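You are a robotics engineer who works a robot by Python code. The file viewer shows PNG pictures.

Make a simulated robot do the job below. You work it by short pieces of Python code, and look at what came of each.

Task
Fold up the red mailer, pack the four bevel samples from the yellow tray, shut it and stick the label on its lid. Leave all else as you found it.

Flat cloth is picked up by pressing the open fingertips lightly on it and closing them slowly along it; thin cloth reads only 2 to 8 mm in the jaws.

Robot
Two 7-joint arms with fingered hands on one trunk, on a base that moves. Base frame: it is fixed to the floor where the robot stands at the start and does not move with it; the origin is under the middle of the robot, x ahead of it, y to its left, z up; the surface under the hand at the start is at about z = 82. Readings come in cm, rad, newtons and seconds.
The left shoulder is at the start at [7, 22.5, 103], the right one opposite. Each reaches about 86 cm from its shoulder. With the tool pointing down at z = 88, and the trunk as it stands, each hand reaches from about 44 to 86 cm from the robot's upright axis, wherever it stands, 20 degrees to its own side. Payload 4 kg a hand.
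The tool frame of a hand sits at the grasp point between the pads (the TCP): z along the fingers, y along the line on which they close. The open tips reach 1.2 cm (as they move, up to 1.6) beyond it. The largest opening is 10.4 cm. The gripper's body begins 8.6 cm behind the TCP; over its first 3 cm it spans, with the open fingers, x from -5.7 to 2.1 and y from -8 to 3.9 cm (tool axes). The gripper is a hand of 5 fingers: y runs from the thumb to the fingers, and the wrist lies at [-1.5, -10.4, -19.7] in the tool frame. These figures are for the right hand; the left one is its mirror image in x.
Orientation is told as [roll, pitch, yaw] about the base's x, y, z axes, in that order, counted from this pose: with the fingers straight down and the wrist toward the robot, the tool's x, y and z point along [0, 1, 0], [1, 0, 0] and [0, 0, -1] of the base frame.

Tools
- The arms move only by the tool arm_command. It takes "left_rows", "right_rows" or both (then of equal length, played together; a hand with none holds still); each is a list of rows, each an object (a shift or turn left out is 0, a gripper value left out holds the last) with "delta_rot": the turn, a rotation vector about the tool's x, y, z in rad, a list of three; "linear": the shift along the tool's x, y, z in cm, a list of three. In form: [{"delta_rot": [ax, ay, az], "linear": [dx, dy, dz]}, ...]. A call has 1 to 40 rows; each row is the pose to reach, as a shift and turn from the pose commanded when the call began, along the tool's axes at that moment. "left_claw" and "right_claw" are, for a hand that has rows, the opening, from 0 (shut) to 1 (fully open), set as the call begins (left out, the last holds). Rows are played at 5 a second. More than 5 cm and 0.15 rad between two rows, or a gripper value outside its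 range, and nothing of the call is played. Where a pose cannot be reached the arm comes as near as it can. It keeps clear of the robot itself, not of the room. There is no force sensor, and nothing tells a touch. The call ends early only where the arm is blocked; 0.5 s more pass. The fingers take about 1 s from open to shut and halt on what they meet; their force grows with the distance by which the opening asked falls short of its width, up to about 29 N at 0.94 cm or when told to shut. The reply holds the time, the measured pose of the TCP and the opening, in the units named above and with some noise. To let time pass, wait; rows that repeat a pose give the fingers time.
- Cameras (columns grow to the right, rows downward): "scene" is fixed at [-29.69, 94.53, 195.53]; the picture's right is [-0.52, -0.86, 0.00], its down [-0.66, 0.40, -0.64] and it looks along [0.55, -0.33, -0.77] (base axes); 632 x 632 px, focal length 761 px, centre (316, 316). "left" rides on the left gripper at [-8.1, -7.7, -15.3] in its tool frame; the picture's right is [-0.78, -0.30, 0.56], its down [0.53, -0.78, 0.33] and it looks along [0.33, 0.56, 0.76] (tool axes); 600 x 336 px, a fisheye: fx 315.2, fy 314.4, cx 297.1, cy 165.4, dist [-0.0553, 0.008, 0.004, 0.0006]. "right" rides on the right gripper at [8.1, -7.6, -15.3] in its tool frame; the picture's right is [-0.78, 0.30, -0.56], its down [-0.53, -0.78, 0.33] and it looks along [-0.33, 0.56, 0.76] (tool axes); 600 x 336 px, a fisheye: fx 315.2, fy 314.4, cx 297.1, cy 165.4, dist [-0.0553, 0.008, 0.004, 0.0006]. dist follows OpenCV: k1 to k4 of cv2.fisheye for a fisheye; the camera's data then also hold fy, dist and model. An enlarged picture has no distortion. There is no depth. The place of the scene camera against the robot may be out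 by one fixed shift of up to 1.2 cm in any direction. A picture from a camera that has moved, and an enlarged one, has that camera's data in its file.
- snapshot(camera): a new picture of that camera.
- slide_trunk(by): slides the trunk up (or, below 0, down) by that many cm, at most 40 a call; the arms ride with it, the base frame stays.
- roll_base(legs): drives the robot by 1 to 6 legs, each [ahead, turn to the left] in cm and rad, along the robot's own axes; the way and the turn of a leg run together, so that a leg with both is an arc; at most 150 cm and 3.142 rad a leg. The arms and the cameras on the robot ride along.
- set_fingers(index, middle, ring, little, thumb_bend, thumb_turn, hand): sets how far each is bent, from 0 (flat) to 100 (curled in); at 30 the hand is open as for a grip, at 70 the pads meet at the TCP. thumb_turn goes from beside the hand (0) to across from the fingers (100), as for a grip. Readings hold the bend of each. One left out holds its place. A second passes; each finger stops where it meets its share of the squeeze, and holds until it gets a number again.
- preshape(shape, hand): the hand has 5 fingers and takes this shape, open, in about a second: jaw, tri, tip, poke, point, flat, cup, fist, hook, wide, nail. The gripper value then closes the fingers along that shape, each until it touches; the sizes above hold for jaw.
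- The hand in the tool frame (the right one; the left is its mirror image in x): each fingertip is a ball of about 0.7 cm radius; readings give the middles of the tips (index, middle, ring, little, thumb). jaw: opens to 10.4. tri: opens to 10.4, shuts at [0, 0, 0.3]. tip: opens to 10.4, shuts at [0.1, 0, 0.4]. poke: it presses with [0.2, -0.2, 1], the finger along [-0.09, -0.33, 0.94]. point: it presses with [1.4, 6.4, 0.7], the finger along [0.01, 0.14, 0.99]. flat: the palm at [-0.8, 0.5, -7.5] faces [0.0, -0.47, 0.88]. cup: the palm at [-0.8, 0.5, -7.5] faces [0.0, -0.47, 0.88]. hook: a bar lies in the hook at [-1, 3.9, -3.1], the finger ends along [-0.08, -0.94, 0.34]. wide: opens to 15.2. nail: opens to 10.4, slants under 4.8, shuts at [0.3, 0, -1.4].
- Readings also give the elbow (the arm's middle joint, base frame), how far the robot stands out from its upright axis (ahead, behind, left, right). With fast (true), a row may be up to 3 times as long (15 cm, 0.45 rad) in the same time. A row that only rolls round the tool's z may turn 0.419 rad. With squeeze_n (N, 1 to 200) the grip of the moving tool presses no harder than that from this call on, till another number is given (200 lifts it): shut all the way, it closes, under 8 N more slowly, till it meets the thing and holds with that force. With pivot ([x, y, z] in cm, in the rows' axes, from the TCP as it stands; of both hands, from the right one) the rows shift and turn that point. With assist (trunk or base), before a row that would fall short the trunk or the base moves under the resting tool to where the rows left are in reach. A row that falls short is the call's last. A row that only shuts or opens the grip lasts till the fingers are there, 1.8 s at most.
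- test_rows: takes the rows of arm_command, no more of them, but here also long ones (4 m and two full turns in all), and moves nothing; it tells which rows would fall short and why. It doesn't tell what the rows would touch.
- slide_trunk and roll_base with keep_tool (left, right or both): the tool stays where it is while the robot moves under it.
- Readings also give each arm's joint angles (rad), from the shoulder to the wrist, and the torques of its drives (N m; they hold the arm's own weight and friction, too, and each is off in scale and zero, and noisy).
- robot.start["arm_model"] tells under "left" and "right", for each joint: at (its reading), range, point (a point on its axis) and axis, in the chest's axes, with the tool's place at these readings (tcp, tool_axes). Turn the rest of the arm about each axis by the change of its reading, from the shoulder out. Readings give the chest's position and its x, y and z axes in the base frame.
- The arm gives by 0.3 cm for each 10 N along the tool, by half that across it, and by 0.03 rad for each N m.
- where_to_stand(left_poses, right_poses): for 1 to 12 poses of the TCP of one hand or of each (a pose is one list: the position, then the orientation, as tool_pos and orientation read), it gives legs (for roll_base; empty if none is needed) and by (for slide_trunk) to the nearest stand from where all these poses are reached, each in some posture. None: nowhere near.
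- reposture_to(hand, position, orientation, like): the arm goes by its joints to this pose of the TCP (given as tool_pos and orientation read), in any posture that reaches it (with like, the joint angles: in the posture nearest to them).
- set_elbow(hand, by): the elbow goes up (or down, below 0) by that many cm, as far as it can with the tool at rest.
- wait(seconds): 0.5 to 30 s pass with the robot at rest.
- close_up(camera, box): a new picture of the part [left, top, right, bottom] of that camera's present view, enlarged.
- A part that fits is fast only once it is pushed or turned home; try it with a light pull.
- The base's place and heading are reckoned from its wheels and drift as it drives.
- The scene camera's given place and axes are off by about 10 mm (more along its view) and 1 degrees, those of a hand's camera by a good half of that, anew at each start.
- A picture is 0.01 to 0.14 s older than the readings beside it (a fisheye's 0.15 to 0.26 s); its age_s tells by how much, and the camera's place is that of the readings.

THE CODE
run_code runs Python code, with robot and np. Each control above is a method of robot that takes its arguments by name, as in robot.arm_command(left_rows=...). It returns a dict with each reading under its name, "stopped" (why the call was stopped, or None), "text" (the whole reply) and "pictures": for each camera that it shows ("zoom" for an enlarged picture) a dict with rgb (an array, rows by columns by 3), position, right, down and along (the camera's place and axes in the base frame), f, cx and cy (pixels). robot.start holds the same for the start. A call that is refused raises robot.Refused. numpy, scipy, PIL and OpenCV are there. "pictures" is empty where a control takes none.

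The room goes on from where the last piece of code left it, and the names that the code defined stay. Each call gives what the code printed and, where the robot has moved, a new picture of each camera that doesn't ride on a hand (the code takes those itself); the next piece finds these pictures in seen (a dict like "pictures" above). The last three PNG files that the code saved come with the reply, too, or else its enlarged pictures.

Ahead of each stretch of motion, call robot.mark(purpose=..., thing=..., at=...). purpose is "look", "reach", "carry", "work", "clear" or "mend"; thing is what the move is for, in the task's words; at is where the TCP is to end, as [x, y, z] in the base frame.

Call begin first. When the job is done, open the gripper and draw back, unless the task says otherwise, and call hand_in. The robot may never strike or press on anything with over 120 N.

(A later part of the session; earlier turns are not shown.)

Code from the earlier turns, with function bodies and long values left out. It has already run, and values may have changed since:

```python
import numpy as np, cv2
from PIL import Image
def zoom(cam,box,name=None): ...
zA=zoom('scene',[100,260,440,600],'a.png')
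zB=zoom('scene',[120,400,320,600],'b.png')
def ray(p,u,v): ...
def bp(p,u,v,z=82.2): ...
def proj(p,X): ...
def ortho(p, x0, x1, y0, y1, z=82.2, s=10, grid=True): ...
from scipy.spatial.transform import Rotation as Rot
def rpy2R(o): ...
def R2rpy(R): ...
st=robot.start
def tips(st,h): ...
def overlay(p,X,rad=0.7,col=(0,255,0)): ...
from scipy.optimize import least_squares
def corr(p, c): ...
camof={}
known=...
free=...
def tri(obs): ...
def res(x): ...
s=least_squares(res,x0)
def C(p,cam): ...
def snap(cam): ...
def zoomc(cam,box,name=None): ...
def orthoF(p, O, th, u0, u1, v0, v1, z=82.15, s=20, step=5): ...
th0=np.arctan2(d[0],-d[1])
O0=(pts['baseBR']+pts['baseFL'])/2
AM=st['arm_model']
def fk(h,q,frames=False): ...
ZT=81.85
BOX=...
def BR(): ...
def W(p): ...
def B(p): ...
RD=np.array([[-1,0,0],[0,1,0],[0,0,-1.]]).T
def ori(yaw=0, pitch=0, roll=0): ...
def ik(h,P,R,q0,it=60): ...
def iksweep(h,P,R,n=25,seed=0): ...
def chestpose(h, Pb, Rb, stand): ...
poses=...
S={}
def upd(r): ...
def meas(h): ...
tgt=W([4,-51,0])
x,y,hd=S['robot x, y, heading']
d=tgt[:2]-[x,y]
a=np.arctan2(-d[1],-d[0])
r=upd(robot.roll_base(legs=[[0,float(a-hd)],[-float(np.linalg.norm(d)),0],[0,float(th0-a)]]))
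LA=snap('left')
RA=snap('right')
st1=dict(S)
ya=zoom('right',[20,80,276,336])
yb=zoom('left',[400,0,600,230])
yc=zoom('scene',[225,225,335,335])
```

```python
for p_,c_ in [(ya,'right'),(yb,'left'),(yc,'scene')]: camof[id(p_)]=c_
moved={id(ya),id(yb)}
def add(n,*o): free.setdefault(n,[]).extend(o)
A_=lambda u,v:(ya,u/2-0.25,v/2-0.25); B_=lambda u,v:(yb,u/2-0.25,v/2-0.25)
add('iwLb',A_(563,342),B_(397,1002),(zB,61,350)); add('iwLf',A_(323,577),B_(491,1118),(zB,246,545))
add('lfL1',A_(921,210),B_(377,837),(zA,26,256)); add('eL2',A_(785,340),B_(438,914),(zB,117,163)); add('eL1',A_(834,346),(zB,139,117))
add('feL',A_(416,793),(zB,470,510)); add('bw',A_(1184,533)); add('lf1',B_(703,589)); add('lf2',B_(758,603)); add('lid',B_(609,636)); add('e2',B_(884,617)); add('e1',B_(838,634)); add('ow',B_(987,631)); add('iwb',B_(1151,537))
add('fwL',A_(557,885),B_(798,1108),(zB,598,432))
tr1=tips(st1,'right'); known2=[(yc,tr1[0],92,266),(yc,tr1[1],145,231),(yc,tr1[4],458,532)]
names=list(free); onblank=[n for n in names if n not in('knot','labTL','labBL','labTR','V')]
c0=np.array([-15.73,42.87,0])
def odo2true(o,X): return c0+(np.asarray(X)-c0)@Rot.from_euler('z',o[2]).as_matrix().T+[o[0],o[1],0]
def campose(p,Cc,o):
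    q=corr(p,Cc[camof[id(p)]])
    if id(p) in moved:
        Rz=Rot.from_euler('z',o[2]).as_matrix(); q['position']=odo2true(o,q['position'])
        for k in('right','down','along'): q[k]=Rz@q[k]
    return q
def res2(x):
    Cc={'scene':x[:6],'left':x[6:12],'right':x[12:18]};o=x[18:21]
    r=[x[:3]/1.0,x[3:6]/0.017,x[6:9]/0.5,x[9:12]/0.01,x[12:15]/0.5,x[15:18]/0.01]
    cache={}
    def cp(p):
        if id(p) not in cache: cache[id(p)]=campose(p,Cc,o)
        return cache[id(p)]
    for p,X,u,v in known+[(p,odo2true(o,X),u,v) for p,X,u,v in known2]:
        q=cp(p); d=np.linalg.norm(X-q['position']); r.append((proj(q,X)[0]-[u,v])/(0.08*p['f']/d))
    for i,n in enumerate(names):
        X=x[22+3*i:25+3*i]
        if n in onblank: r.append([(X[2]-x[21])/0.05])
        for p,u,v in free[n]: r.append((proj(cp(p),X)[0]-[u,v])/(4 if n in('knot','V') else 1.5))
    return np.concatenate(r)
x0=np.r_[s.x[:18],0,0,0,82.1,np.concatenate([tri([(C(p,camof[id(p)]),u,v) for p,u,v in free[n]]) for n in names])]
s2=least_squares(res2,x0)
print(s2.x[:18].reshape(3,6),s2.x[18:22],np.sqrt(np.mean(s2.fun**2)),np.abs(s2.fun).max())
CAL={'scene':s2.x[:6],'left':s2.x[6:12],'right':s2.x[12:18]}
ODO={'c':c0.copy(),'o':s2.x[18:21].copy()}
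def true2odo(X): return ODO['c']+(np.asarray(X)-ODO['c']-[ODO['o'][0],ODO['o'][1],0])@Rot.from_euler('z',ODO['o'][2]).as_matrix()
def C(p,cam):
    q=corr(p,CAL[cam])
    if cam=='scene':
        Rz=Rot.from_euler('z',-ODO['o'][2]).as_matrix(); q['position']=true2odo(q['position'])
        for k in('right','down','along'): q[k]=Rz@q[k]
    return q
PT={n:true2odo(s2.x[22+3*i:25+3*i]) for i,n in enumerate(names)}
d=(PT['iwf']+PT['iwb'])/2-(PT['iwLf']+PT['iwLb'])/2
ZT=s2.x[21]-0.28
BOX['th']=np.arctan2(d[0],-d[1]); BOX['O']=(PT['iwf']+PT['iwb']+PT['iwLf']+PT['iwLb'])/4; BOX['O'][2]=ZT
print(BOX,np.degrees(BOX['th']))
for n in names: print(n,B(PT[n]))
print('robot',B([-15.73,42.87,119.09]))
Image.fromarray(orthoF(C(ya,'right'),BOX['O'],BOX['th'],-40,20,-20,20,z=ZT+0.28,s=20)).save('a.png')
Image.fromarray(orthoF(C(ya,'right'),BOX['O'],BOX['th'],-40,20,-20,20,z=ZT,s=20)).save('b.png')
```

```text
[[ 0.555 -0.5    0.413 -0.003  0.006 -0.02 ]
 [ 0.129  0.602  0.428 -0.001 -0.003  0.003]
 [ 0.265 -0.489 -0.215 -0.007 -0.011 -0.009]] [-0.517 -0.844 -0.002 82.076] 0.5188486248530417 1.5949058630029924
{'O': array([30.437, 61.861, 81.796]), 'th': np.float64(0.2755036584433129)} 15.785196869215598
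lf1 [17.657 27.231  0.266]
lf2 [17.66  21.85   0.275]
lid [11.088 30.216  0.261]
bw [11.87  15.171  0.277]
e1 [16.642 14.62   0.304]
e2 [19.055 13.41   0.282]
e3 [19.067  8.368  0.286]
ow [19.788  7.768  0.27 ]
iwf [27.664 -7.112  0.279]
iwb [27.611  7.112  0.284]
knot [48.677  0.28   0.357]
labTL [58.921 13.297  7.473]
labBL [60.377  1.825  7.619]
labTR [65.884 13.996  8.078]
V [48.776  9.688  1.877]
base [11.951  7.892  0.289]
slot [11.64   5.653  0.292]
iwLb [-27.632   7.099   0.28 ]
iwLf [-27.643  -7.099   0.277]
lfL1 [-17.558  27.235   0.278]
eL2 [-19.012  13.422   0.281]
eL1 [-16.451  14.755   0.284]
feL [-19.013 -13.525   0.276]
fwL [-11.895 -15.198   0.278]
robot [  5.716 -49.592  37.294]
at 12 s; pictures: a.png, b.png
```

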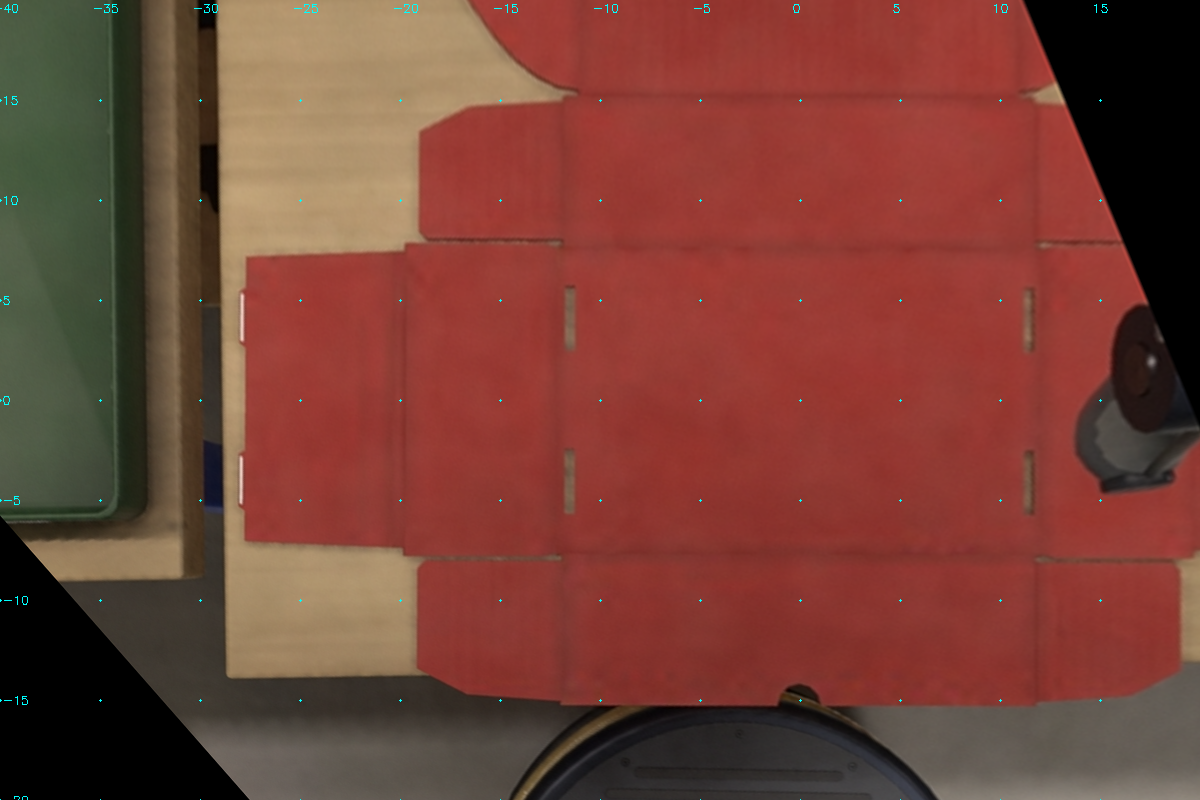

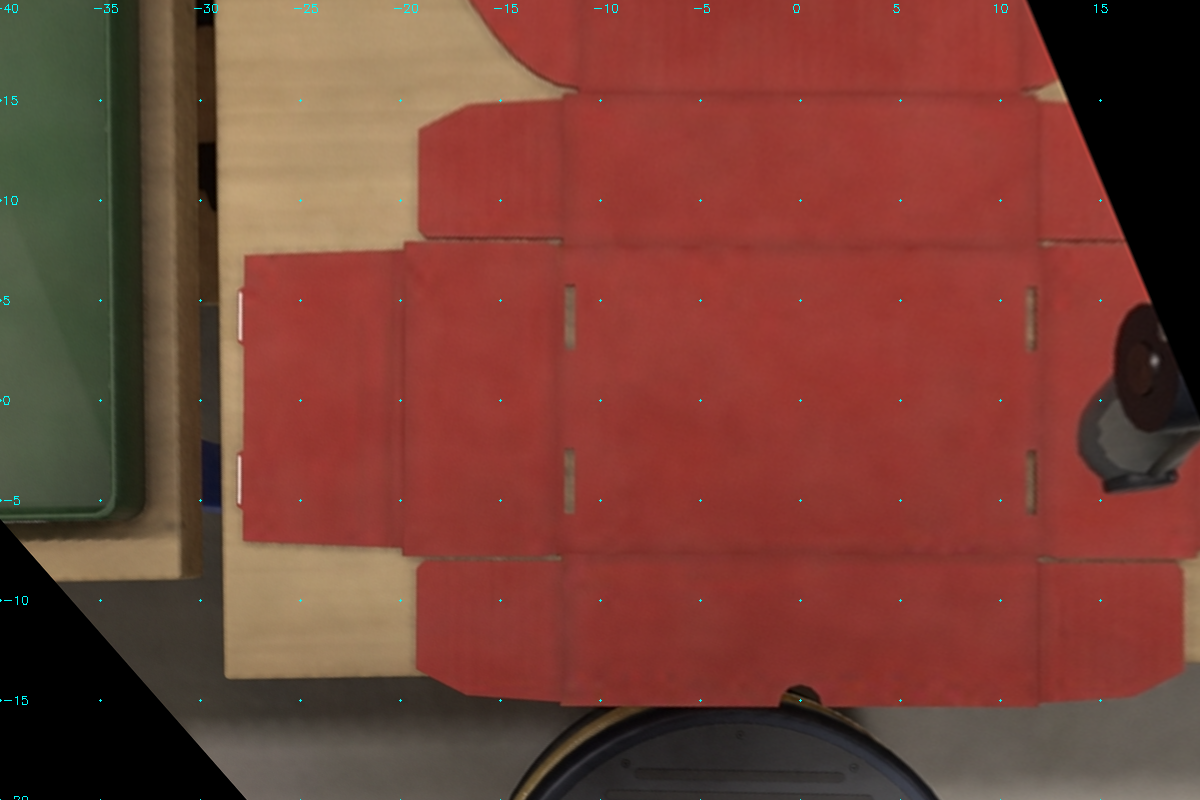

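```python
T0={'O':BOX['O'].copy(),'th':BOX['th']}
def toChest(Pb,Rb,dz=0):
    Ca=np.array(S['chest axes']).T; cp=np.array(S['chest position'])+[0,0,dz]
    return Ca.T@(W(Pb)-cp),Ca.T@BR()@Rb
def fromChest(X): return B(np.array(S['chest position'])+np.asarray(X)@np.array(S['chest axes']))
def best(h,Pb,Rb,n=14,fam=-1,dz=0):
    Pc,Rc=toChest(Pb,Rb,dz); rng=np.random.default_rng(1); lo,hi=np.array(AM[h]['range']).T; out=[]
    for i in range(n):
        q0=np.array([0.5,0.7,-0.5,1.8,0.8,1.3*fam,0])+rng.normal(size=7)*[.5,.5,.7,.2,.8,.2,.8]
        q,e1,e2=ik(h,Pc,Rc,np.clip(q0,lo,hi))
        if e1<0.1 and e2<0.01 and q[5]*fam>0: out.append((np.minimum(q-lo,hi-q).min(),q,fromChest(fk(h,q,True)[2][3])))
    return sorted(out,key=lambda a:-a[0])
for h,n,P,R in [('left','hold',[-5.5,0.5,1],ori(-90,0,0)),('right','front0',[7,-14,-2],ori(0,25,0)),('right','front20',[7,-14,-2],ori(20,25,0)),('right','front30',[7,-14,-2],ori(30,25,0)),('right','frontUp',[7,-5,5],ori(20,10,0)),('right','pinch',[5,-7.6,5],ori(0,0,0)),('right','lift',[5,-12,15],ori(0,-15,0)),('right','hover',[8,-17,12],ori(20,25,0)),
   ('right','sideR',[28,0,1],ori(90,35,0)),('right','sideUp',[10,0,13],ori(90,0,0)),('right','pinchS',[10,0,3],ori(90,-10,0))]:
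    o=best(h,P,R); print(h,n,len(o))
    for a in o[:3]: print('     ',round(a[0],2),a[1].round(2),a[2].round(0))
```

```text
left hold 14
      0.9 [ 0.92  0.73 -1.15  1.61  1.59 -1.1  -0.89] [-37. -21.  22.]
      0.9 [ 0.92  0.73 -1.15  1.61  1.59 -1.1  -0.89] [-37. -21.  22.]
      0.89 [ 0.91  0.72 -1.13  1.61  1.58 -1.12 -0.89] [-37. -21.  22.]
right front0 14
      0.38 [ 0.09  0.35 -1.28  2.13 -0.84 -1.47  1.24] [ 38. -40.   6.]
      0.38 [ 0.03  0.33 -1.22  2.13 -0.87 -1.42  1.19] [ 37. -42.   6.]
      0.38 [-0.01  0.32 -1.18  2.13 -0.88 -1.39  1.17] [ 37. -43.   5.]
right front20 14
      0.29 [ 0.28  0.59 -1.39  2.22 -0.61 -1.21  1.23] [ 45. -35.  10.]
      0.29 [ 0.02  0.52 -1.13  2.22 -0.63 -1.06  1.01] [ 43. -42.   8.]
      0.29 [-0.05  0.48 -1.05  2.22 -0.62 -1.02  0.94] [ 42. -44.   7.]
right front30 14
      0.27 [ 0.25  0.67 -1.31  2.24 -0.5  -0.97  1.1 ] [ 47. -36.  11.]
      0.27 [ 0.01  0.59 -1.04  2.24 -0.44 -0.87  0.85] [ 45. -42.   9.]
      0.27 [ 0.02  0.59 -1.05  2.24 -0.44 -0.87  0.86] [ 45. -42.   9.]
right frontUp 14
      0.33 [ 0.8   0.52 -1.32  2.18  0.19 -1.42  1.11] [ 43. -22.  17.]
      0.33 [ 0.61  0.46 -1.12  2.18  0.13 -1.45  0.92] [ 42. -25.  13.]
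      0.33 [ 0.58  0.44 -1.09  2.18  0.12 -1.45  0.89] [ 41. -26.  12.]
right pinch 14
      0.2 [ 0.22 -0.07 -0.78  2.1  -0.34 -1.81  0.62] [ 25. -34.   6.]
      0.19 [ 0.89  0.3  -1.38  2.1   0.31 -1.82  1.45] [ 37. -18.  17.]
      0.17 [ 0.08 -0.23 -0.66  2.1  -0.5  -1.71  0.4 ] [ 20. -39.   6.]
right lift 12
      0.02 [ 1.2   0.26 -1.26  2.15  0.96 -1.99  1.63] [ 35. -13.  26.]
      0.02 [ 1.2   0.26 -1.26  2.15  0.96 -1.99  1.63] [ 35. -13.  26.]
      0.02 [ 1.2   0.26 -1.26  2.15  0.96 -1.99  1.63] [ 35. -13.  26.]
right hover 0
right sideR 13
      0.61 [ 0.6   0.79 -0.72  1.19  2.26 -1.36 -1.7 ] [ 51. -29.  18.]
      0.57 [ 0.52  0.72 -0.54  1.19  2.11 -1.44 -1.65] [ 49. -29.  16.]
      0.52 [ 0.65  0.82 -0.84  1.19  2.34 -1.32 -1.74] [ 52. -28.  19.]
right sideUp 14
      0.72 [ 1.12  0.55 -1.1   1.69  1.57 -1.28 -0.59] [ 45. -17.  26.]
      0.72 [ 1.12  0.55 -1.1   1.69  1.56 -1.28 -0.59] [ 45. -17.  26.]
      0.69 [ 1.09  0.54 -1.05  1.69  1.54 -1.32 -0.59] [ 44. -17.  25.]
right pinchS 14
      0.76 [ 1.06  0.47 -1.25  1.59  1.38 -1.24 -0.6 ] [ 42. -17.  23.]
      0.76 [ 1.05  0.47 -1.24  1.59  1.37 -1.25 -0.6 ] [ 42. -17.  23.]
      0.71 [ 1.    0.45 -1.17  1.59  1.33 -1.3  -0.61] [ 42. -17.  22.]
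at 12 s; pictures: none, as the robot has not moved
```

```python
from scipy.spatial.transform import Slerp
LOG=[]
def upd(r):
    for k,v in r.items():
        if k not in('pictures','text'): S[k]=v
    LOG.append(dict(S))
    if r.get('stopped'): print('STOPPED:',r['stopped'])
    return r
CMD={}
def sync(*hs):
    for h in hs or('left','right'): CMD[h]=meas(h)
sync()
def cur(h): return B(CMD[h][0]),BR().T@CMD[h][1]
def mB(h): p,r=meas(h); return B(p),BR().T@r
def tipsB(h): return B(tips(S,h))
def ypr(R):
    a=Rot.from_matrix(R@RD.T).as_euler('ZYX',degrees=True); return np.array([a[0],a[2],a[1]])
def dense(wps,rad=0):
    P=np.array([w[0] for w in wps],float);Q=Rot.from_matrix([w[1] for w in wps])
    seg=np.maximum(np.linalg.norm(np.diff(P,axis=0),axis=1),(Q[1:]*Q[:-1].inv()).magnitude()*25)+1e-6
    s=np.r_[0,np.cumsum(seg)];t=np.linspace(0,s[-1],max(int(s[-1]/0.1),5))
    Pd=np.c_[[np.interp(t,s,P[:,i]) for i in range(3)]].T;Qd=Slerp(s,Q)(np.clip(t,0,s[-1]))
    if rad>0:
        n=len(t);k=int(rad/0.1);q=Qd.as_quat()
        for i in range(1,n):
            if q[i]@q[i-1]<0:q[i]*=-1
        X=np.c_[Pd,q];Y=X.copy()
        for i in range(n):
            m=min(k,i,n-1-i);Y[i]=X[i-m:i+m+1].mean(0)
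        Pd=Y[:,:3];Qd=Rot.from_quat(Y[:,3:])
    return Pd,Qd
def plan(paths,step=3.5,rstep=0.125,rad=0,n=None,start=None):
    D={};need=1
    for h,w in paths.items():
        Pd,Qd=dense([start[h] if start else cur(h)]+list(w),rad)
        c=np.r_[0,np.cumsum(np.maximum(np.linalg.norm(np.diff(Pd,axis=0),axis=1)/step,(Qd[1:]*Qd[:-1].inv()).magnitude()/rstep)+1e-9)]
        D[h]=(Pd,Qd,c);need=max(need,c[-1])
    N=n or int(np.ceil(need))+(2 if need>3 else 0)
    w=np.ones(N)
    if N>=5: w[0]=w[-1]=0.35;w[1]=w[-2]=0.75
    f=np.cumsum(w)/w.sum();out={}
    for h,(Pd,Qd,c) in D.items():
        t=np.minimum(f*c[-1],c[-1]);Pn=np.c_[[np.interp(t,c,Pd[:,i]) for i in range(3)]].T
        out[h]=list(zip(Pn,Slerp(c,Qd)(t).as_matrix()))
    return out
def rows_for(h,seq):
    P0,R0=cur(h)
    return [{'linear':[float(v) for v in (P-P0)@R0],'delta_rot':[float(v) for v in Rot.from_matrix(R0.T@R).as_rotvec()]} for P,R in seq]
def test(pl):
    r=robot.test_rows(**{h+'_rows':rows_for(h,s[:40]) for h,s in pl.items()}); return r['text']
def show(*hs):
    for h in hs or('left','right'):
        P,R=mB(h);Pc,Rc=cur(h)
        print(h,'TCP',P.round(2),'ypr',ypr(R).round(1),'err',(P-Pc).round(2),np.degrees(Rot.from_matrix(R@Rc.T).as_rotvec()).round(1),'open',S[h+'_opening'],'bend',S[h+'_bend'])
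        print('   q',S[h+'_joint angles'],'tau',S[h+'_joint torques'],'elbow',B(S[h+'_elbow']).round(0))
        print('   tips',tipsB(h).round(2).tolist())
def run(pl,**kw):
    N=len(next(iter(pl.values())))
    for i in range(0,N,40):
        r=upd(robot.arm_command(**{h+'_rows':rows_for(h,s[i:i+40]) for h,s in pl.items()},**kw))
        head=r['text'].split('time_s')[0].strip()
        if head: print('REPLY:',head)
        for h,s in pl.items():
            P,R=s[i:i+40][-1];CMD[h]=(W(P),BR()@R)
        if r.get('stopped') or 'short' in head:
            sync(*pl.keys());break
    return r
def go(left=None,right=None,step=3.5,rstep=0.125,rad=0,n=None,**kw):
    return run(plan({h:w for h,w in(('left',left),('right',right)) if w},step,rstep,rad,n),**kw)
def mark(purpose,thing,at): robot.mark(purpose=purpose,thing=thing,at=[round(float(v),1) for v in W(at)])
def at(tip,off,R): return (np.asarray(tip,float)-R@np.asarray(off,float),R)
def fing(h,**kw):
    r=upd(robot.set_fingers(hand=h,**kw)); print(h,S[h+'_bend'],S[h+'_fingertips']); return r
# ---- blank model
def fold(ax,p,deg):
    M=np.eye(4);R=Rot.from_rotvec(np.array(ax,float)*np.radians(deg)).as_matrix();M[:3,:3]=R;M[:3,3]=np.array(p)-R@np.array(p);return M
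HZ=0.14
def panels(a):
    g=lambda k:a.get(k,0);out={}
    def put(n,M,poly): out[n]=np.array([M[:3,:3]@[u,v,HZ]+M[:3,3] for u,v in poly])
    I=np.eye(4);put('base',I,[(-12,-7.65),(12,-7.65),(12,7.65),(-12,7.65)])
    F=fold([-1,0,0],[0,-7.65,HZ],g('F'));put('F',F,[(-11.85,-15.2),(11.85,-15.2),(11.85,-7.65),(-11.85,-7.65)])
    K=fold([1,0,0],[0,7.65,HZ],g('K'));put('K',K,[(-11.85,7.65),(11.85,7.65),(11.85,15.2),(-11.85,15.2)])
    L=K@fold([1,0,0],[0,15.25,HZ],g('L'));put('L',L,[(-11.1,15.25),(11.1,15.25),(11.1,30.2),(-11.1,30.2)])
    put('T',L@fold([1,0,0],[0,30.2,HZ],g('T')),[(-10.55,30.2),(10.55,30.2),(10.55,35.4),(9.9,36.6),(8.7,37.15),(-8.7,37.15),(-9.9,36.6),(-10.55,35.4)])
    for n,s in(('r',1),('l',-1)):
        put('fe'+n,F@fold([0,-s,0],[s*11.8,0,HZ],g('fe'+n)),[(s*u,-v) for u,v in[(11.8,8),(18.7,8),(19.05,8.35),(19.05,13.45),(16.55,14.7),(11.8,14.95)]])
        put('ke'+n,K@fold([0,-s,0],[s*11.8,0,HZ],g('ke'+n)),[(s*u,v) for u,v in[(11.8,8),(18.7,8),(19.05,8.35),(19.05,13.45),(16.55,14.7),(11.8,14.95)]])
        put('f'+n,L@fold([0,-s,0],[s*11.05,0,HZ],g('f'+n)),[(s*u,v) for u,v in[(11.05,15.5),(12.4,15.8),(13.9,16.7),(15.8,18.9),(17.6,21.85),(17.6,27.25),(11.05,29.6)]])
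        O=fold([0,-s,0],[s*12.03,0,HZ],g('o'+n));put('o'+n,O,[(s*12.03,-7.8),(s*19.75,-7.8),(s*19.75,7.8),(s*12.03,7.8)])
        M=O@fold([0,-s,0],[s*19.7,0,HZ],g('i'+n)/2)@fold([0,-s,0],[s*20.25,0,HZ],g('i'+n)/2);put('i'+n,M,[(s*20.25,-7.35),(s*27.65,-7.1),(s*27.65,7.1),(s*20.25,7.35)])
    return out
def pdist(X,poly):
    n=np.cross(poly[1]-poly[0],poly[2]-poly[1]);n/=np.linalg.norm(n)
    ins=np.ones(len(X),bool);dm=np.full(len(X),1e9)
    for a,b in zip(poly,np.roll(poly,-1,0)):
        e=b-a;ins&=(np.cross(e,X-a)@n)>=0;t=np.clip((X-a)@e/(e@e),0,1);dm=np.minimum(dm,np.linalg.norm(X-a-t[:,None]*e,axis=1))
    return np.where(ins,np.abs((X-poly[0])@n),dm)-0.14
def draw(p,a,col=(0,255,0),im=None):
    im=p['rgb'].copy() if im is None else im
    for n,poly in panels(a).items():
        pts=np.concatenate([np.linspace(x,y,6) for x,y in zip(poly,np.roll(poly,-1,0))]);X=W(pts)
        if ((X-p['position'])@p['along']).min()<1: continue
        cv2.polylines(im,[(np.clip(proj(p,X),-5000,5000)*8).astype(np.int32)],True,col,1,cv2.LINE_AA,3)
    return im
MCP=np.array([[0.6,3.2,-7.4],[-1.1,3.2,-7.8],[-2.8,3.1,-7.7],[-4.5,2.9,-8.0],[0,-2.9,-9.5]])
def handsph(h,tp=None):
    sg=np.array([1 if h=='right' else -1,1,1]);tp=np.array(S[h+'_fingertips'])*sg if tp is None else np.array(tp,float)
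    out=[];LEN=[8.3,8.6,8.3,6.9,10.15]
    for i,n in enumerate(['index','middle','ring','little','thumb']):
        d=tp[i]-MCP[i];L=np.linalg.norm(d);bul=np.sqrt(max(LEN[i]**2-L*L,0))*0.42;nn=np.cross([1,0,0],d)/L*(1 if i==4 else -1)
        for t in np.linspace(0,1,9): out.append((n+('T' if t>0.7 else ''),MCP[i]+d*t+nn*bul*4*t*(1-t),np.interp(t,[0,.45,.55,.8,1],[1.7,1.5,1.0,.9,.7] if i==4 else [1.1,.95,.95,.85,.7])))
    for x in(0.3,-1.8,-3.9):
        for t in np.linspace(0,1,6): out.append(('palm',np.array([x,2.4-7.4*t,-8.6-4.2*t]),1.8+0.7*t))
    for t in np.linspace(0,1,3): out.append(('wrist',np.array([-1.5,-6.4-4*t,-14.4-5.3*t]),4.2+0.8*t))
    out.append(('cam',np.array([8.5,-8.2,-16.1]),2.8));out.append(('cam',np.array([5,-8,-16.5]),1.3))
    return [o[0] for o in out],np.array([o[1] for o in out])*sg,np.array([o[2] for o in out])
def clear(h,pose,a,tp=None,other=None,lim=1.5):
    nm,c,r=handsph(h,tp);X=pose[0]+c@pose[1].T;res=[]
    for n,poly in panels(a).items():
        d=pdist(X,poly)-r;i=d.argmin()
        if d[i]<lim: res.append((n,nm[i],round(d[i],1)))
    Xt=(W(X)-T0['O'])@np.array([[np.sin(T0['th']),-np.cos(T0['th']),0],[np.cos(T0['th']),np.sin(T0['th']),0],[0,0,1]]).T
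    d=np.hypot(np.maximum(Xt[:,2],0),np.maximum(-13.38+0.017*Xt[:,0]-Xt[:,1],0))-r;i=d.argmin()
    if d[i]<lim: res.append(('table',nm[i],round(d[i],1)))
    if other is not None:
        h2='left' if h=='right' else 'right';n2,c2,r2=handsph(h2,other[1]);Y=other[0][0]+c2@other[0][1].T
        d=np.linalg.norm(X[:,None]-Y[None],axis=2)-r[:,None]-r2[None];i,j=np.unravel_index(d.argmin(),d.shape)
        if d[i,j]<4: res.append(('other '+n2[j],nm[i],round(d[i,j],1)))
    return [(x,y,float(z)) for x,y,z in res]
for dz in(0,7):
  for P,R in [([9,-17,7],ori(25,25,0)),([8,-14,-1],ori(25,25,0)),([7,-4,5],ori(20,10,0))]:
    o=best('right',P,R,dz=dz); print(dz,[(round(a[0],2),a[1].round(2),a[2].round(0)) for a in o[:1]])
im=draw(C(ya,'right'),{}); Image.fromarray(im).save('a.png')
```

```text
0 []
0 [(np.float64(0.24), array([ 0.27,  0.67, -1.34,  2.28, -0.54, -1.09,  1.16]), array([ 47., -36.,  11.]))]
0 [(np.float64(0.36), array([ 0.81,  0.52, -1.31,  2.15,  0.21, -1.39,  1.1 ]), array([ 43., -21.,  17.]))]
7 [(np.float64(0.15), array([ 0.21,  0.71, -1.37,  2.36, -0.61, -1.13,  1.17]), array([ 48., -37.,  12.]))]
7 [(np.float64(0.45), array([ 0.13,  0.62, -1.27,  2.06, -0.69, -0.89,  1.25]), array([ 46., -39.,  10.]))]
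7 [(np.float64(0.5), array([ 0.67,  0.51, -1.33,  2.02,  0.06, -1.23,  1.09]), array([ 43., -25.,  14.]))]
at 12 s; pictures: a.png
```

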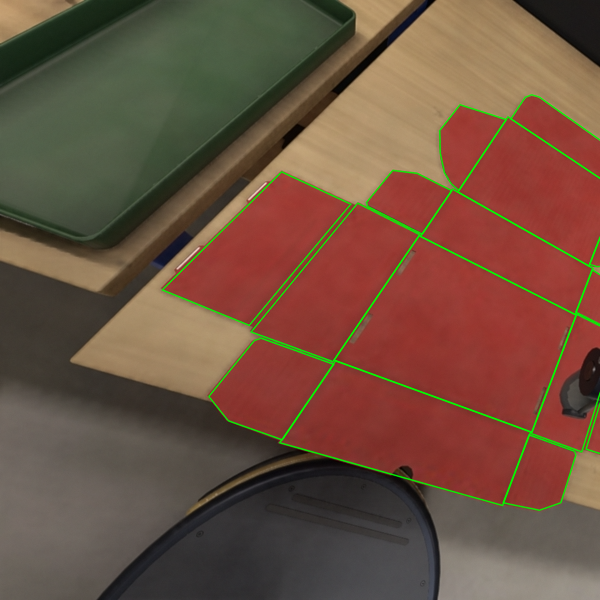

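```python
P,R=[9,-10,9],ori(25,15,0)
o=best('right',P,R); print([(round(a[0],2),a[1].round(2),a[2].round(0)) for a in o[:4]])
mark('reach','front wall of the red mailer',P)
try:
    r=upd(robot.reposture_to(hand='right',position=[float(v) for v in W(P)],orientation=[float(v) for v in R2rpy(BR()@R)],like=[float(v) for v in o[0][1]]))
    print(r['text'].split('time_s')[0])
    CMD['right']=(W(P),BR()@R)
    fing('right',index=8,middle=8,ring=8,little=8,thumb_bend=82)
    show()
    a=snap('right');b=zoomc('left',[400,60,600,260])
    Image.fromarray(a['rgb']).save('a.png'); Image.fromarray(b['rgb']).save('b.png')
except robot.Refused as e: print('refused',e)
```

```text
[(np.float64(0.08), array([ 0.74,  0.64, -1.3 ,  2.44,  0.13, -1.44,  1.07]), array([ 47., -24.,  17.])), (np.float64(0.08), array([ 0.56,  0.58, -1.12,  2.44,  0.1 , -1.46,  0.9 ]), array([ 45., -27.,  14.])), (np.float64(0.08), array([ 0.53,  0.57, -1.09,  2.44,  0.09, -1.47,  0.88]), array([ 45., -28.,  13.])), (np.float64(0.08), array([ 0.39,  0.5 , -0.96,  2.44,  0.06, -1.48,  0.73]), array([ 43., -31.,  10.]))]

right [16.0, 8.0, 8.0, 10.0, 94.0, 81.0] [[0.91, 7.86, -0.71], [-1.07, 9.48, -0.81], [-3.12, 8.84, -1.49], [-4.91, 7.03, -2.93], [0.96, 1.43, -0.7]]
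left TCP [-38.93  -8.07  36.65] ypr [-1.  -0.1  0. ] err [ 0.1  -0.12  0.02] [0. 0. 0.] open 10.35 bend [30.0, 30.0, 30.0, 30.0, 30.0, 97.0]
   q [0.253, 1.461, 0.511, 1.967, 1.52, -1.716, 0.344] tau [6.0, 12.44, 5.61, -0.38, -0.21, 0.71, 0.05] elbow [-49. -39.  35.]
   tips [[-38.25, -2.28, 36.35], [-39.98, -2.13, 36.27], [-41.64, -2.02, 36.6], [-43.16, -2.28, 38.57], [-39.02, -13.97, 36.46]]
right TCP [  8.94 -10.01   8.95] ypr [25.3 15.2  0.1] err [-0.06 -0.01 -0.05] [0.1 0.2 0.3] open 4.95 bend [16.0, 8.0, 8.0, 10.0, 94.0, 81.0]
   q [0.707, 0.632, -1.26, 2.436, 0.122, -1.443, 1.04] tau [9.92, 1.16, 4.84, 3.93, -0.89, 0.53, 0.03] elbow [ 46. -25.  16.]
   tips [[4.96, -3.7, 11.7], [6.09, -1.46, 12.22], [8.29, -1.31, 12.7], [10.82, -2.46, 13.61], [7.56, -9.33, 10.01]]
at 18 s; pictures: scene, a.png, b.png
```

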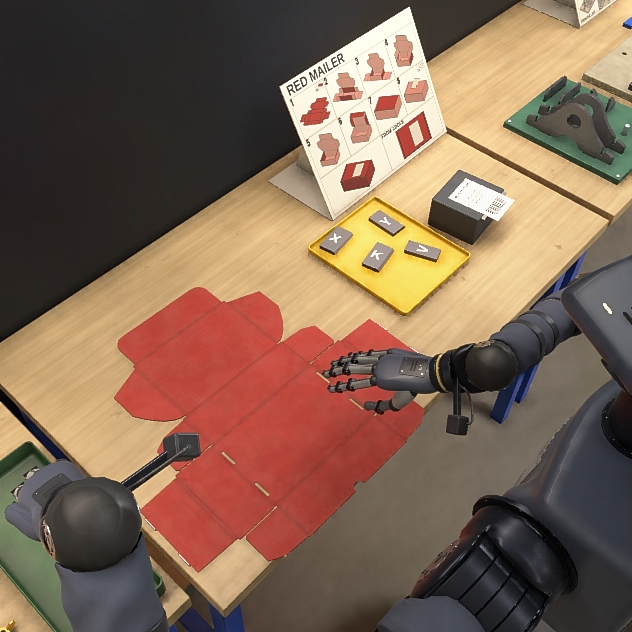

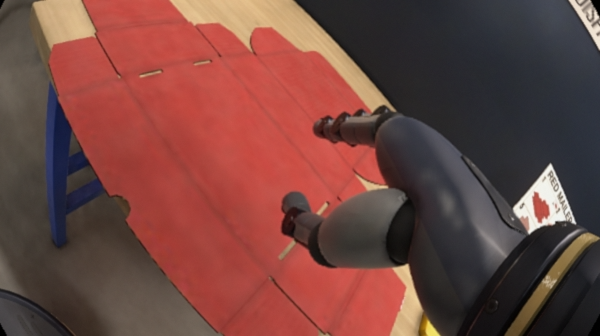

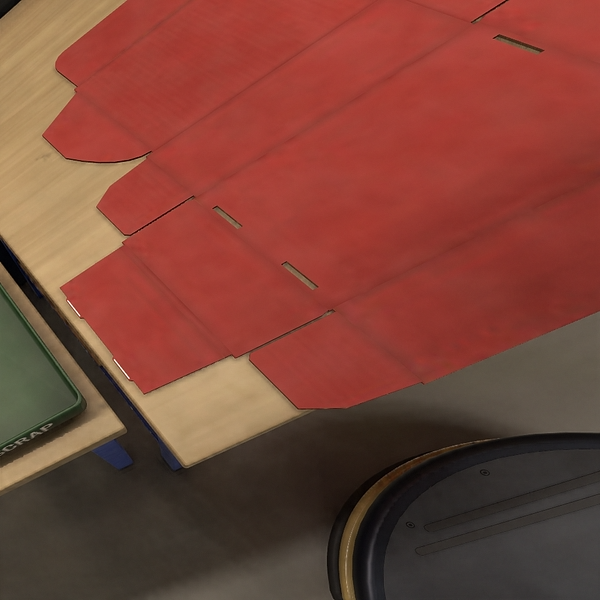

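```python
ta=zoomc('right',[260,160,400,300]); tb=zoomc('scene',[315,335,435,455])
Image.fromarray(overlay(ta,tips(S,'right'))).save('a.png'); Image.fromarray(overlay(tb,tips(S,'right'))).save('b.png')
```

```text
at 18 s; pictures: a.png, b.png
```

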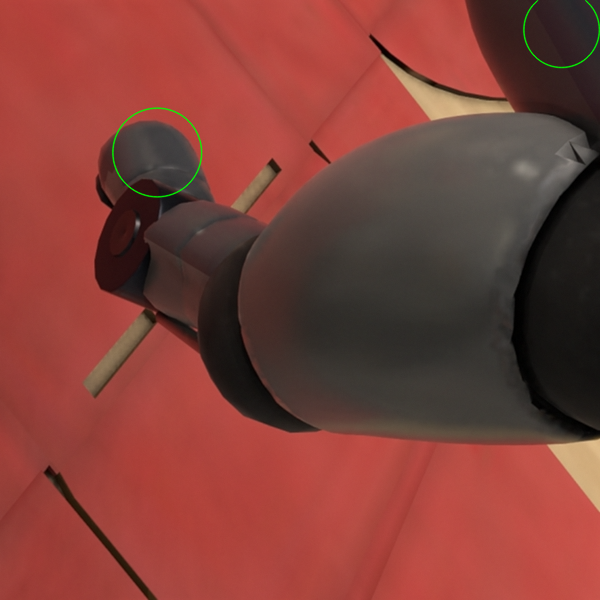

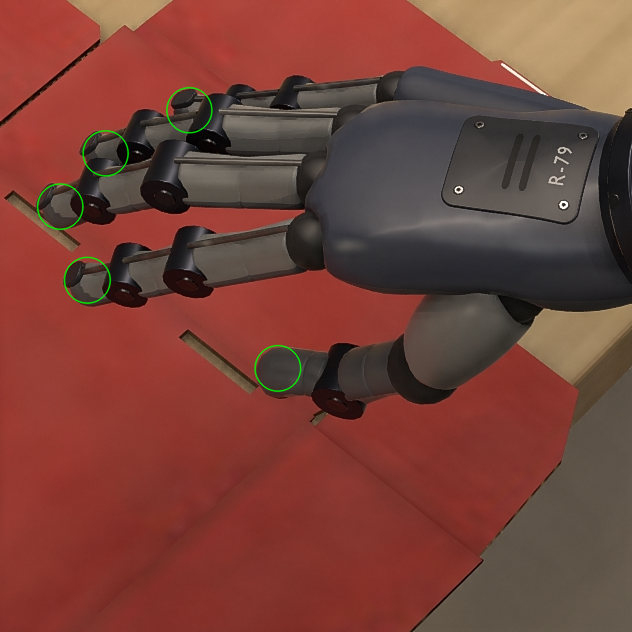

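```python
def toTool(h,X): P,R=meas(h); return (X-P)@R
for n,o in {'tIPdisc':[(ta,122,236),(tb,340,404)],'tMCP':[(ta,265,335),(tb,425,368)],'tip':[(ta,148,165),(tb,280,371)]}.items():
    X=tri(o); print(n,toTool('right',X),[(proj(p,X)[0]-[u,v]).round(0) for p,u,v in o])
TH=np.array(S['right_fingertips'][4])
def wallpt(ang,r,off,u):  # front wall: point r along the wall, off on its outer side
    a=np.radians(ang); return np.array([u,-7.65-r*np.cos(a)-off*np.sin(a),HZ+r*np.sin(a)-off*np.cos(a)])
Lhold=([-7,0.5,1.5],ori(-90,0,0)); Ltp=[[0.6,3.7,0.7],[-1.1,3.7,0.8],[-2.8,3.8,0.4],[-4.3,3.7,-1.4],[0,-3.7,0.6]]
R1=ori(25,15,0)
seq=[(0,at([7,-16.6,2],TH,R1)),(0,at([7,-16.4,-1.5],TH,R1)),(0,at([7,-14.6,-1.5],TH,R1))]
for ang,r_ in[(5,6.9),(15,6.7),(30,6.3),(50,6),(70,5.8),(90,5.8),(105,5.8),(118,5.8)]:
    seq.append((ang,at(wallpt(ang,r_,0.9,7),TH,ori(25,15-10*ang/118,0))))
for ang,p in seq: print(ang,p[0].round(1),clear('right',p,{'F':ang},other=(Lhold,Ltp)),[round(a[0],2) for a in best('right',*p,n=3)[:1]])
print(clear('left',Lhold,{'F':120},tp=Ltp,lim=3))
```

```text
tIPdisc [ 1.595 -0.585 -1.553] [array([-10.,  -1.]), array([ 1., -5.])]
tMCP [ 1.057 -2.171 -4.646] [array([-21.,  -7.]), array([ 4., -8.])]
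tip [ 0.893  1.288 -0.466] [array([1., 0.]), array([-0.,  1.])]
0 [  8.4 -17.3   1. ] [('F', 'thumbT', 1.5)] [np.float64(0.1)]
0 [  8.4 -17.1  -2.5] [('base', 'middleT', 0.2), ('F', 'indexT', -0.8), ('table', 'indexT', -0.5)] [np.float64(0.2)]
0 [  8.4 -15.3  -2.5] [('base', 'middleT', -0.3), ('F', 'indexT', -0.8), ('table', 'indexT', -0.5)] [np.float64(0.23)]
5 [  8.4 -15.3  -1.2] [('base', 'middleT', 1.0), ('F', 'thumbT', -0.4), ('table', 'thumbT', 0.6)] [np.float64(0.19)]
15 [  8.4 -15.1  -0. ] [('F', 'thumbT', -0.4), ('table', 'thumbT', 0.8)] [np.float64(0.16)]
30 [  8.4 -14.3   1.5] [('F', 'thumbT', -0.2)] [np.float64(0.14)]
50 [  8.4 -12.9   3.2] [('F', 'thumbT', 0.1)] [np.float64(0.14)]
70 [  8.4 -11.3   4.4] [('F', 'thumbT', 0.1)] [np.float64(0.16)]
90 [ 8.4 -9.3  5.1] [('F', 'thumbT', 0.1)] [np.float64(0.21)]
105 [ 8.4 -7.8  5.1] [('F', 'thumbT', 0.1)] [np.float64(0.26)]
118 [ 8.4 -6.6  4.9] [('F', 'thumbT', 0.1)] [np.float64(0.3)]
[('base', 'middleT', -0.3), ('F', 'index', 2.6), ('ol', 'thumbT', 0.7), ('table', 'middleT', 0.0)]
at 18 s; pictures: none, as the robot has not moved
```

```python
mark('reach','red mailer',[-6.5,0.5,2])
upd(robot.slide_trunk(by=6,keep_tool='both')); sync()
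R1=ori(25,26,0)
pre=at([7,-16.8,-1.1],TH,R1)
pl=plan({'left':[([-14,-1,14],ori(-80,0,0)),([-6.5,0.5,2.2],ori(-90,0,0))],'right':[at([7,-16.5,4],TH,R1),pre]},step=4.2,rad=3)
print(len(pl['left']),test(pl))
print([clear('right',p,{}) for p in pl['right']])
```

```text
17 every row is in reach
left fingertips at the last pose, as now bent (base frame): [[30.1, 62.5, 83.8], [31.8, 62.9, 83.7], [33.5, 63.3, 84.1], [34.8, 64.0, 86.0], [27.5, 73.9, 83.9]]
right fingertips at the last pose, as now bent (base frame): [[20.9, 54.7, 84.8], [23.0, 53.7, 84.5], [23.6, 51.6, 84.7], [23.3, 48.7, 85.5], [16.4, 50.0, 80.3]]
[[], [], [], [], [], [], [], [], [], [], [], [], [('F', 'thumbT', 1.0)], [('F', 'thumbT', 0.7)], [('F', 'thumbT', 0.8)], [('F', 'thumbT', 1.2)], [('F', 'thumbT', 1.4)]]
at 19 s; pictures: scene
```

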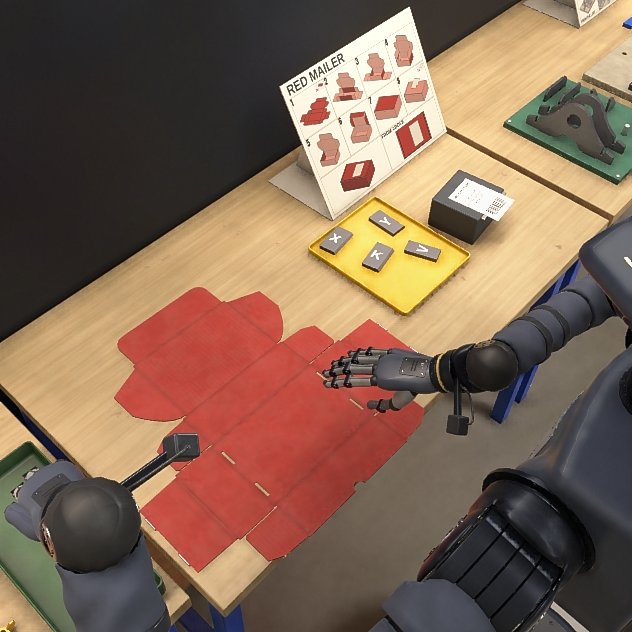

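```python
print(S['right_bend'],S['right_fingertips'])
TH=np.array(S['right_fingertips'][4])
pre=at([7,-16.8,-1.1],TH,R1)
go(left=[([-14,-1,14],ori(-80,0,0)),([-6.5,0.5,2.2],ori(-90,0,0))],right=[at([7,-16.7,4],TH,R1),pre],step=4.2,rad=3,left_claw=0.6)
show(); print(S['left_fingertips'],S['right_fingertips'])
a=snap('left');b=snap('right')
Image.fromarray(np.vstack([draw(a,{}),draw(b,{})])).save('a.png')
```

```text
[8.0, 8.0, 8.0, 8.0, 88.0, 83.0] [[1.05, 8.72, -1.61], [-1.07, 9.48, -0.81], [-3.12, 8.84, -1.49], [-5.09, 7.15, -3.08], [0.43, 1.04, -0.46]]
left TCP [-6.65  0.41  2.23] ypr [-90.2   0.2  -0.1] err [-0.15 -0.09  0.03] [-0.1 -0.2 -0.2] open 6.35 bend [46.0, 46.0, 46.0, 46.0, 45.0, 99.0]
   q [0.546, 0.524, -0.634, 1.529, 1.278, -1.37, -1.054] tau [12.99, 2.92, 5.19, 5.42, 0.69, 0.43, 0.07] elbow [-32. -25.  19.]
   tips [[-2.85, -0.23, 1.8], [-2.78, 1.56, 1.81], [-2.73, 3.1, 2.15], [-2.6, 4.67, 3.41], [-10.48, 0.42, 1.85]]
right TCP [  7.63 -17.25  -1.97] ypr [25.  25.7  0. ] err [-0.07  0.03  0.  ] [-0.2 -0.1  0. ] open 6.38 bend [8.0, 8.0, 8.0, 8.0, 93.0, 84.0]
   q [0.258, 0.654, -1.524, 2.093, -0.798, -1.051, 1.424] tau [4.38, 1.9, 2.76, 5.48, -0.97, 0.33, 0.03] elbow [ 47. -37.  17.]
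   tips [[3.65, -11.21, 3.27], [5.13, -9.38, 2.88], [7.36, -9.3, 3.21], [10.08, -10.47, 3.91], [6.92, -16.85, -1.08]]
[[-0.63, 3.8, 0.45], [1.16, 3.86, 0.44], [2.7, 3.91, 0.09], [4.27, 4.04, -1.17], [0.0, -3.83, 0.37]] [[1.05, 8.72, -1.61], [-1.07, 9.48, -0.81], [-3.12, 8.84, -1.49], [-5.09, 7.15, -3.08], [0.47, 0.98, -0.51]]
at 23 s; pictures: scene, a.png
```

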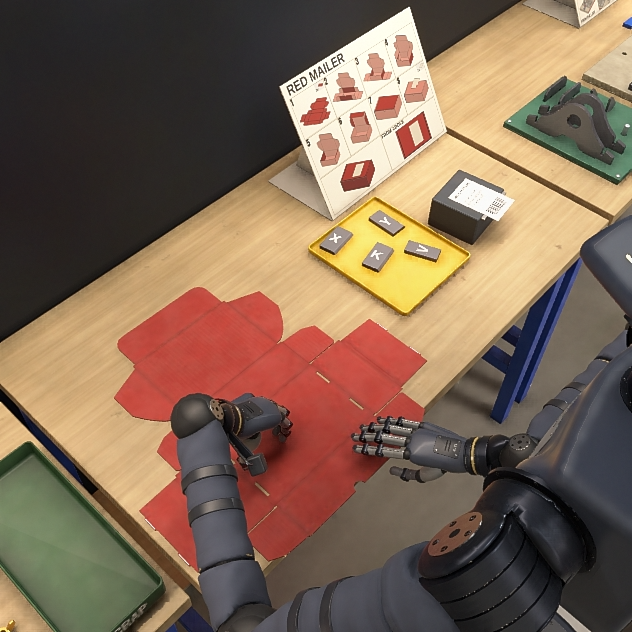

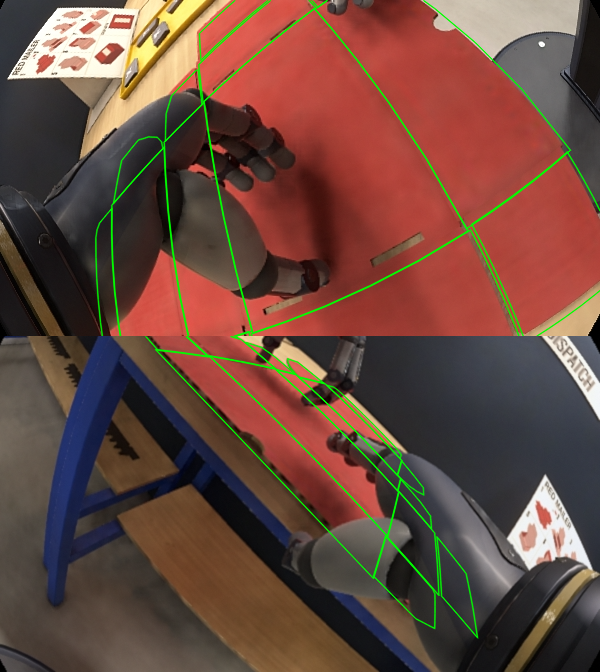

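```python
a=zoomc('right',[130,0,400,270])
Image.fromarray(np.hstack([a['rgb'],draw(a,{})])).save('a.png'); print(B(a['position']))
```

```text
[  5.84  -32.937   9.068]
at 23 s; pictures: a.png
```

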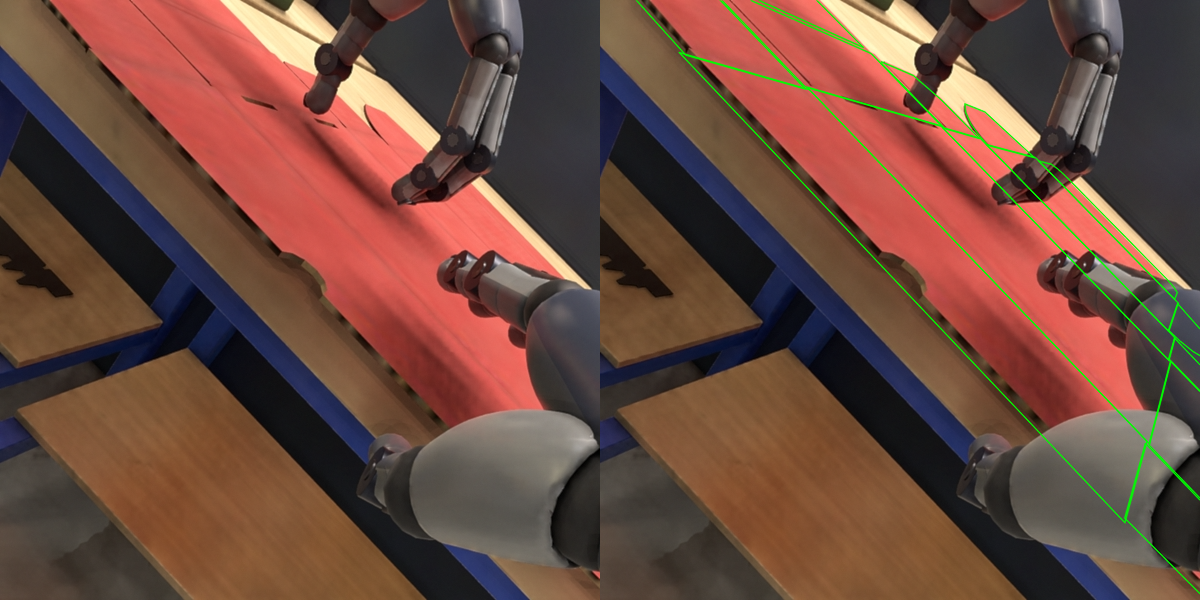

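```python
def jac(h):
    p,r,pts,ax=fk(h,np.array(S[h+'_joint angles']),True); Ca=np.array(S['chest axes']).T
    return (BR().T@Ca@np.cross(ax,p-pts).T/100).T   # 7x3, m, box frame
mark('work','hold the base of the red mailer down',[-6.5,0.5,1.3])
tau0=np.array(S['left_joint torques']); print('J z',jac('left')[:,2])
for z in [1.6,1.35,1.15]:
    go(left=[([-6.5,0.5,z],ori(-90,0,0))],n=1)
    dt=np.array(S['left_joint torques'])-tau0; J=jac('left')
    dz=mB('left')[0][2]-z
    print(z,'err',round(dz,2),'dtau',dt,'Fz',round(-(J[:,2]@dt)/(J[:,2]@J[:,2]),1),S['left_fingertips'],tipsB('left')[:,2])
    if -(J[:,2]@dt)/(J[:,2]@J[:,2])>9: break
```

```text
J z [ 0.427 -0.079  0.255  0.256  0.097  0.042  0.009]
1.6 err 0.12 dtau [-0.79 -0.34 -0.9  -0.66 -0.29 -0.18 -0.02] Fz 2.3 [[-0.63, 3.8, 0.45], [1.09, 3.79, 0.45], [2.7, 3.91, 0.09], [4.27, 4.04, -1.17], [0.0, -3.83, 0.37]] [1.289 1.289 1.649 2.91  1.339]
1.35 err 0.24 dtau [-2.31 -0.24 -1.14 -1.76 -0.59 -0.01 -0.12] Fz 5.3 [[-0.63, 3.8, 0.45], [1.09, 3.79, 0.45], [2.7, 3.91, 0.09], [4.27, 4.04, -1.17], [-0.03, -3.83, 0.16]] [1.169 1.173 1.537 2.801 1.407]
1.15 err 0.44 dtau [-2.4   0.07 -2.16 -2.22 -0.98 -0.18 -0.11] Fz 6.8 [[-0.63, 3.8, 0.45], [1.09, 3.79, 0.45], [2.7, 3.91, 0.09], [4.27, 4.04, -1.17], [-0.05, -4.05, 0.29]] [1.157 1.163 1.53  2.797 1.287]
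at 25 s; pictures: scene
```

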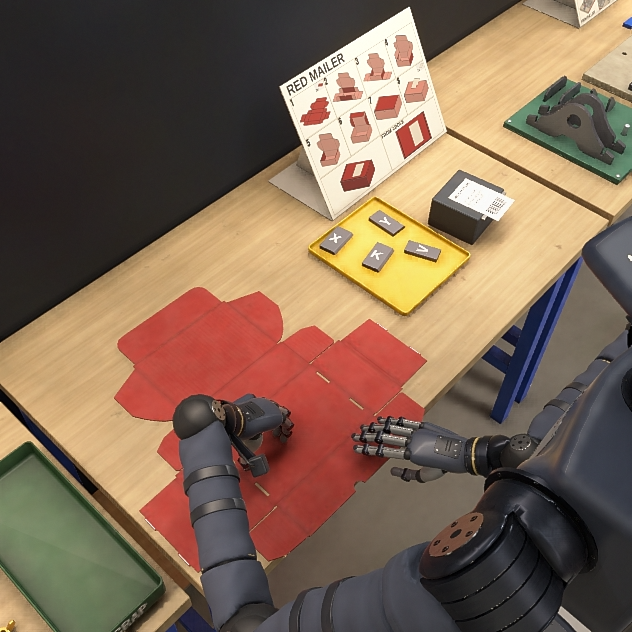

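```python
TH=np.array(S['right_fingertips'][4])
w=[at([7,-14.7,-1.1],TH,R1)]
angs=[(3,7.0),(10,6.9),(20,6.6),(30,6.3),(45,6),(60,5.9),(75,5.8),(90,5.8),(102,5.8),(112,5.8)]
for ang,r_ in angs: w.append(at(wallpt(ang,r_,0.9,7),TH,ori(25,26-20*ang/112,0)))
pl=plan({'right':w},step=1.3)
print(len(pl['right']),test(pl))
mark('work','fold the front wall of the red mailer',w[-1][0])
run(pl); show()
a=snap('left');b=snap('right');c=zoomc('scene',[200,340,460,600])
Image.fromarray(np.vstack([draw(a,{'F':112}),draw(b,{'F':112})])).save('a.png'); Image.fromarray(np.hstack([c['rgb'],draw(c,{'F':112})])).save('b.png')
```

```text
14 every row is in reach
right fingertips at the last pose, as now bent (base frame): [[31.8, 59.0, 89.8], [33.8, 57.9, 89.2], [34.5, 55.9, 89.7], [34.5, 53.2, 91.1], [26.3, 53.4, 87.7]]
left TCP [-6.3   0.38  1.78] ypr [-90.    0.6   0.5] err [ 0.2  -0.12  0.63] [ 0.5 -0.6  0. ] open 6.3 bend [46.0, 46.0, 46.0, 46.0, 46.0, 100.0]
   q [0.543, 0.517, -0.635, 1.518, 1.274, -1.354, -1.065] tau [8.99, 4.4, 3.27, 2.42, -0.24, -0.32, -0.09] elbow [-31. -25.  19.]
   tips [[-2.5, -0.24, 1.37], [-2.39, 1.54, 1.39], [-2.39, 3.08, 1.76], [-2.28, 4.64, 3.03], [-10.17, 0.35, 1.41]]
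right TCP [ 7.81 -6.87  5.51] ypr [25.   6.2  0. ] err [ 0.11 -0.02  0.07] [ 0.2  0.1 -0. ] open 8.64 bend [8.0, 8.0, 8.0, 9.0, 84.0, 100.0]
   q [0.698, 0.559, -1.332, 2.117, 0.187, -1.274, 1.016] tau [10.46, 0.85, 6.46, 4.59, -0.58, 0.57, -0.09] elbow [ 45. -24.  21.]
   tips [[3.27, 0.39, 8.06], [4.84, 2.05, 7.35], [7.0, 2.27, 7.96], [9.56, 1.42, 9.35], [8.02, -7.91, 5.11]]
at 29 s; pictures: scene, a.png, b.png
```

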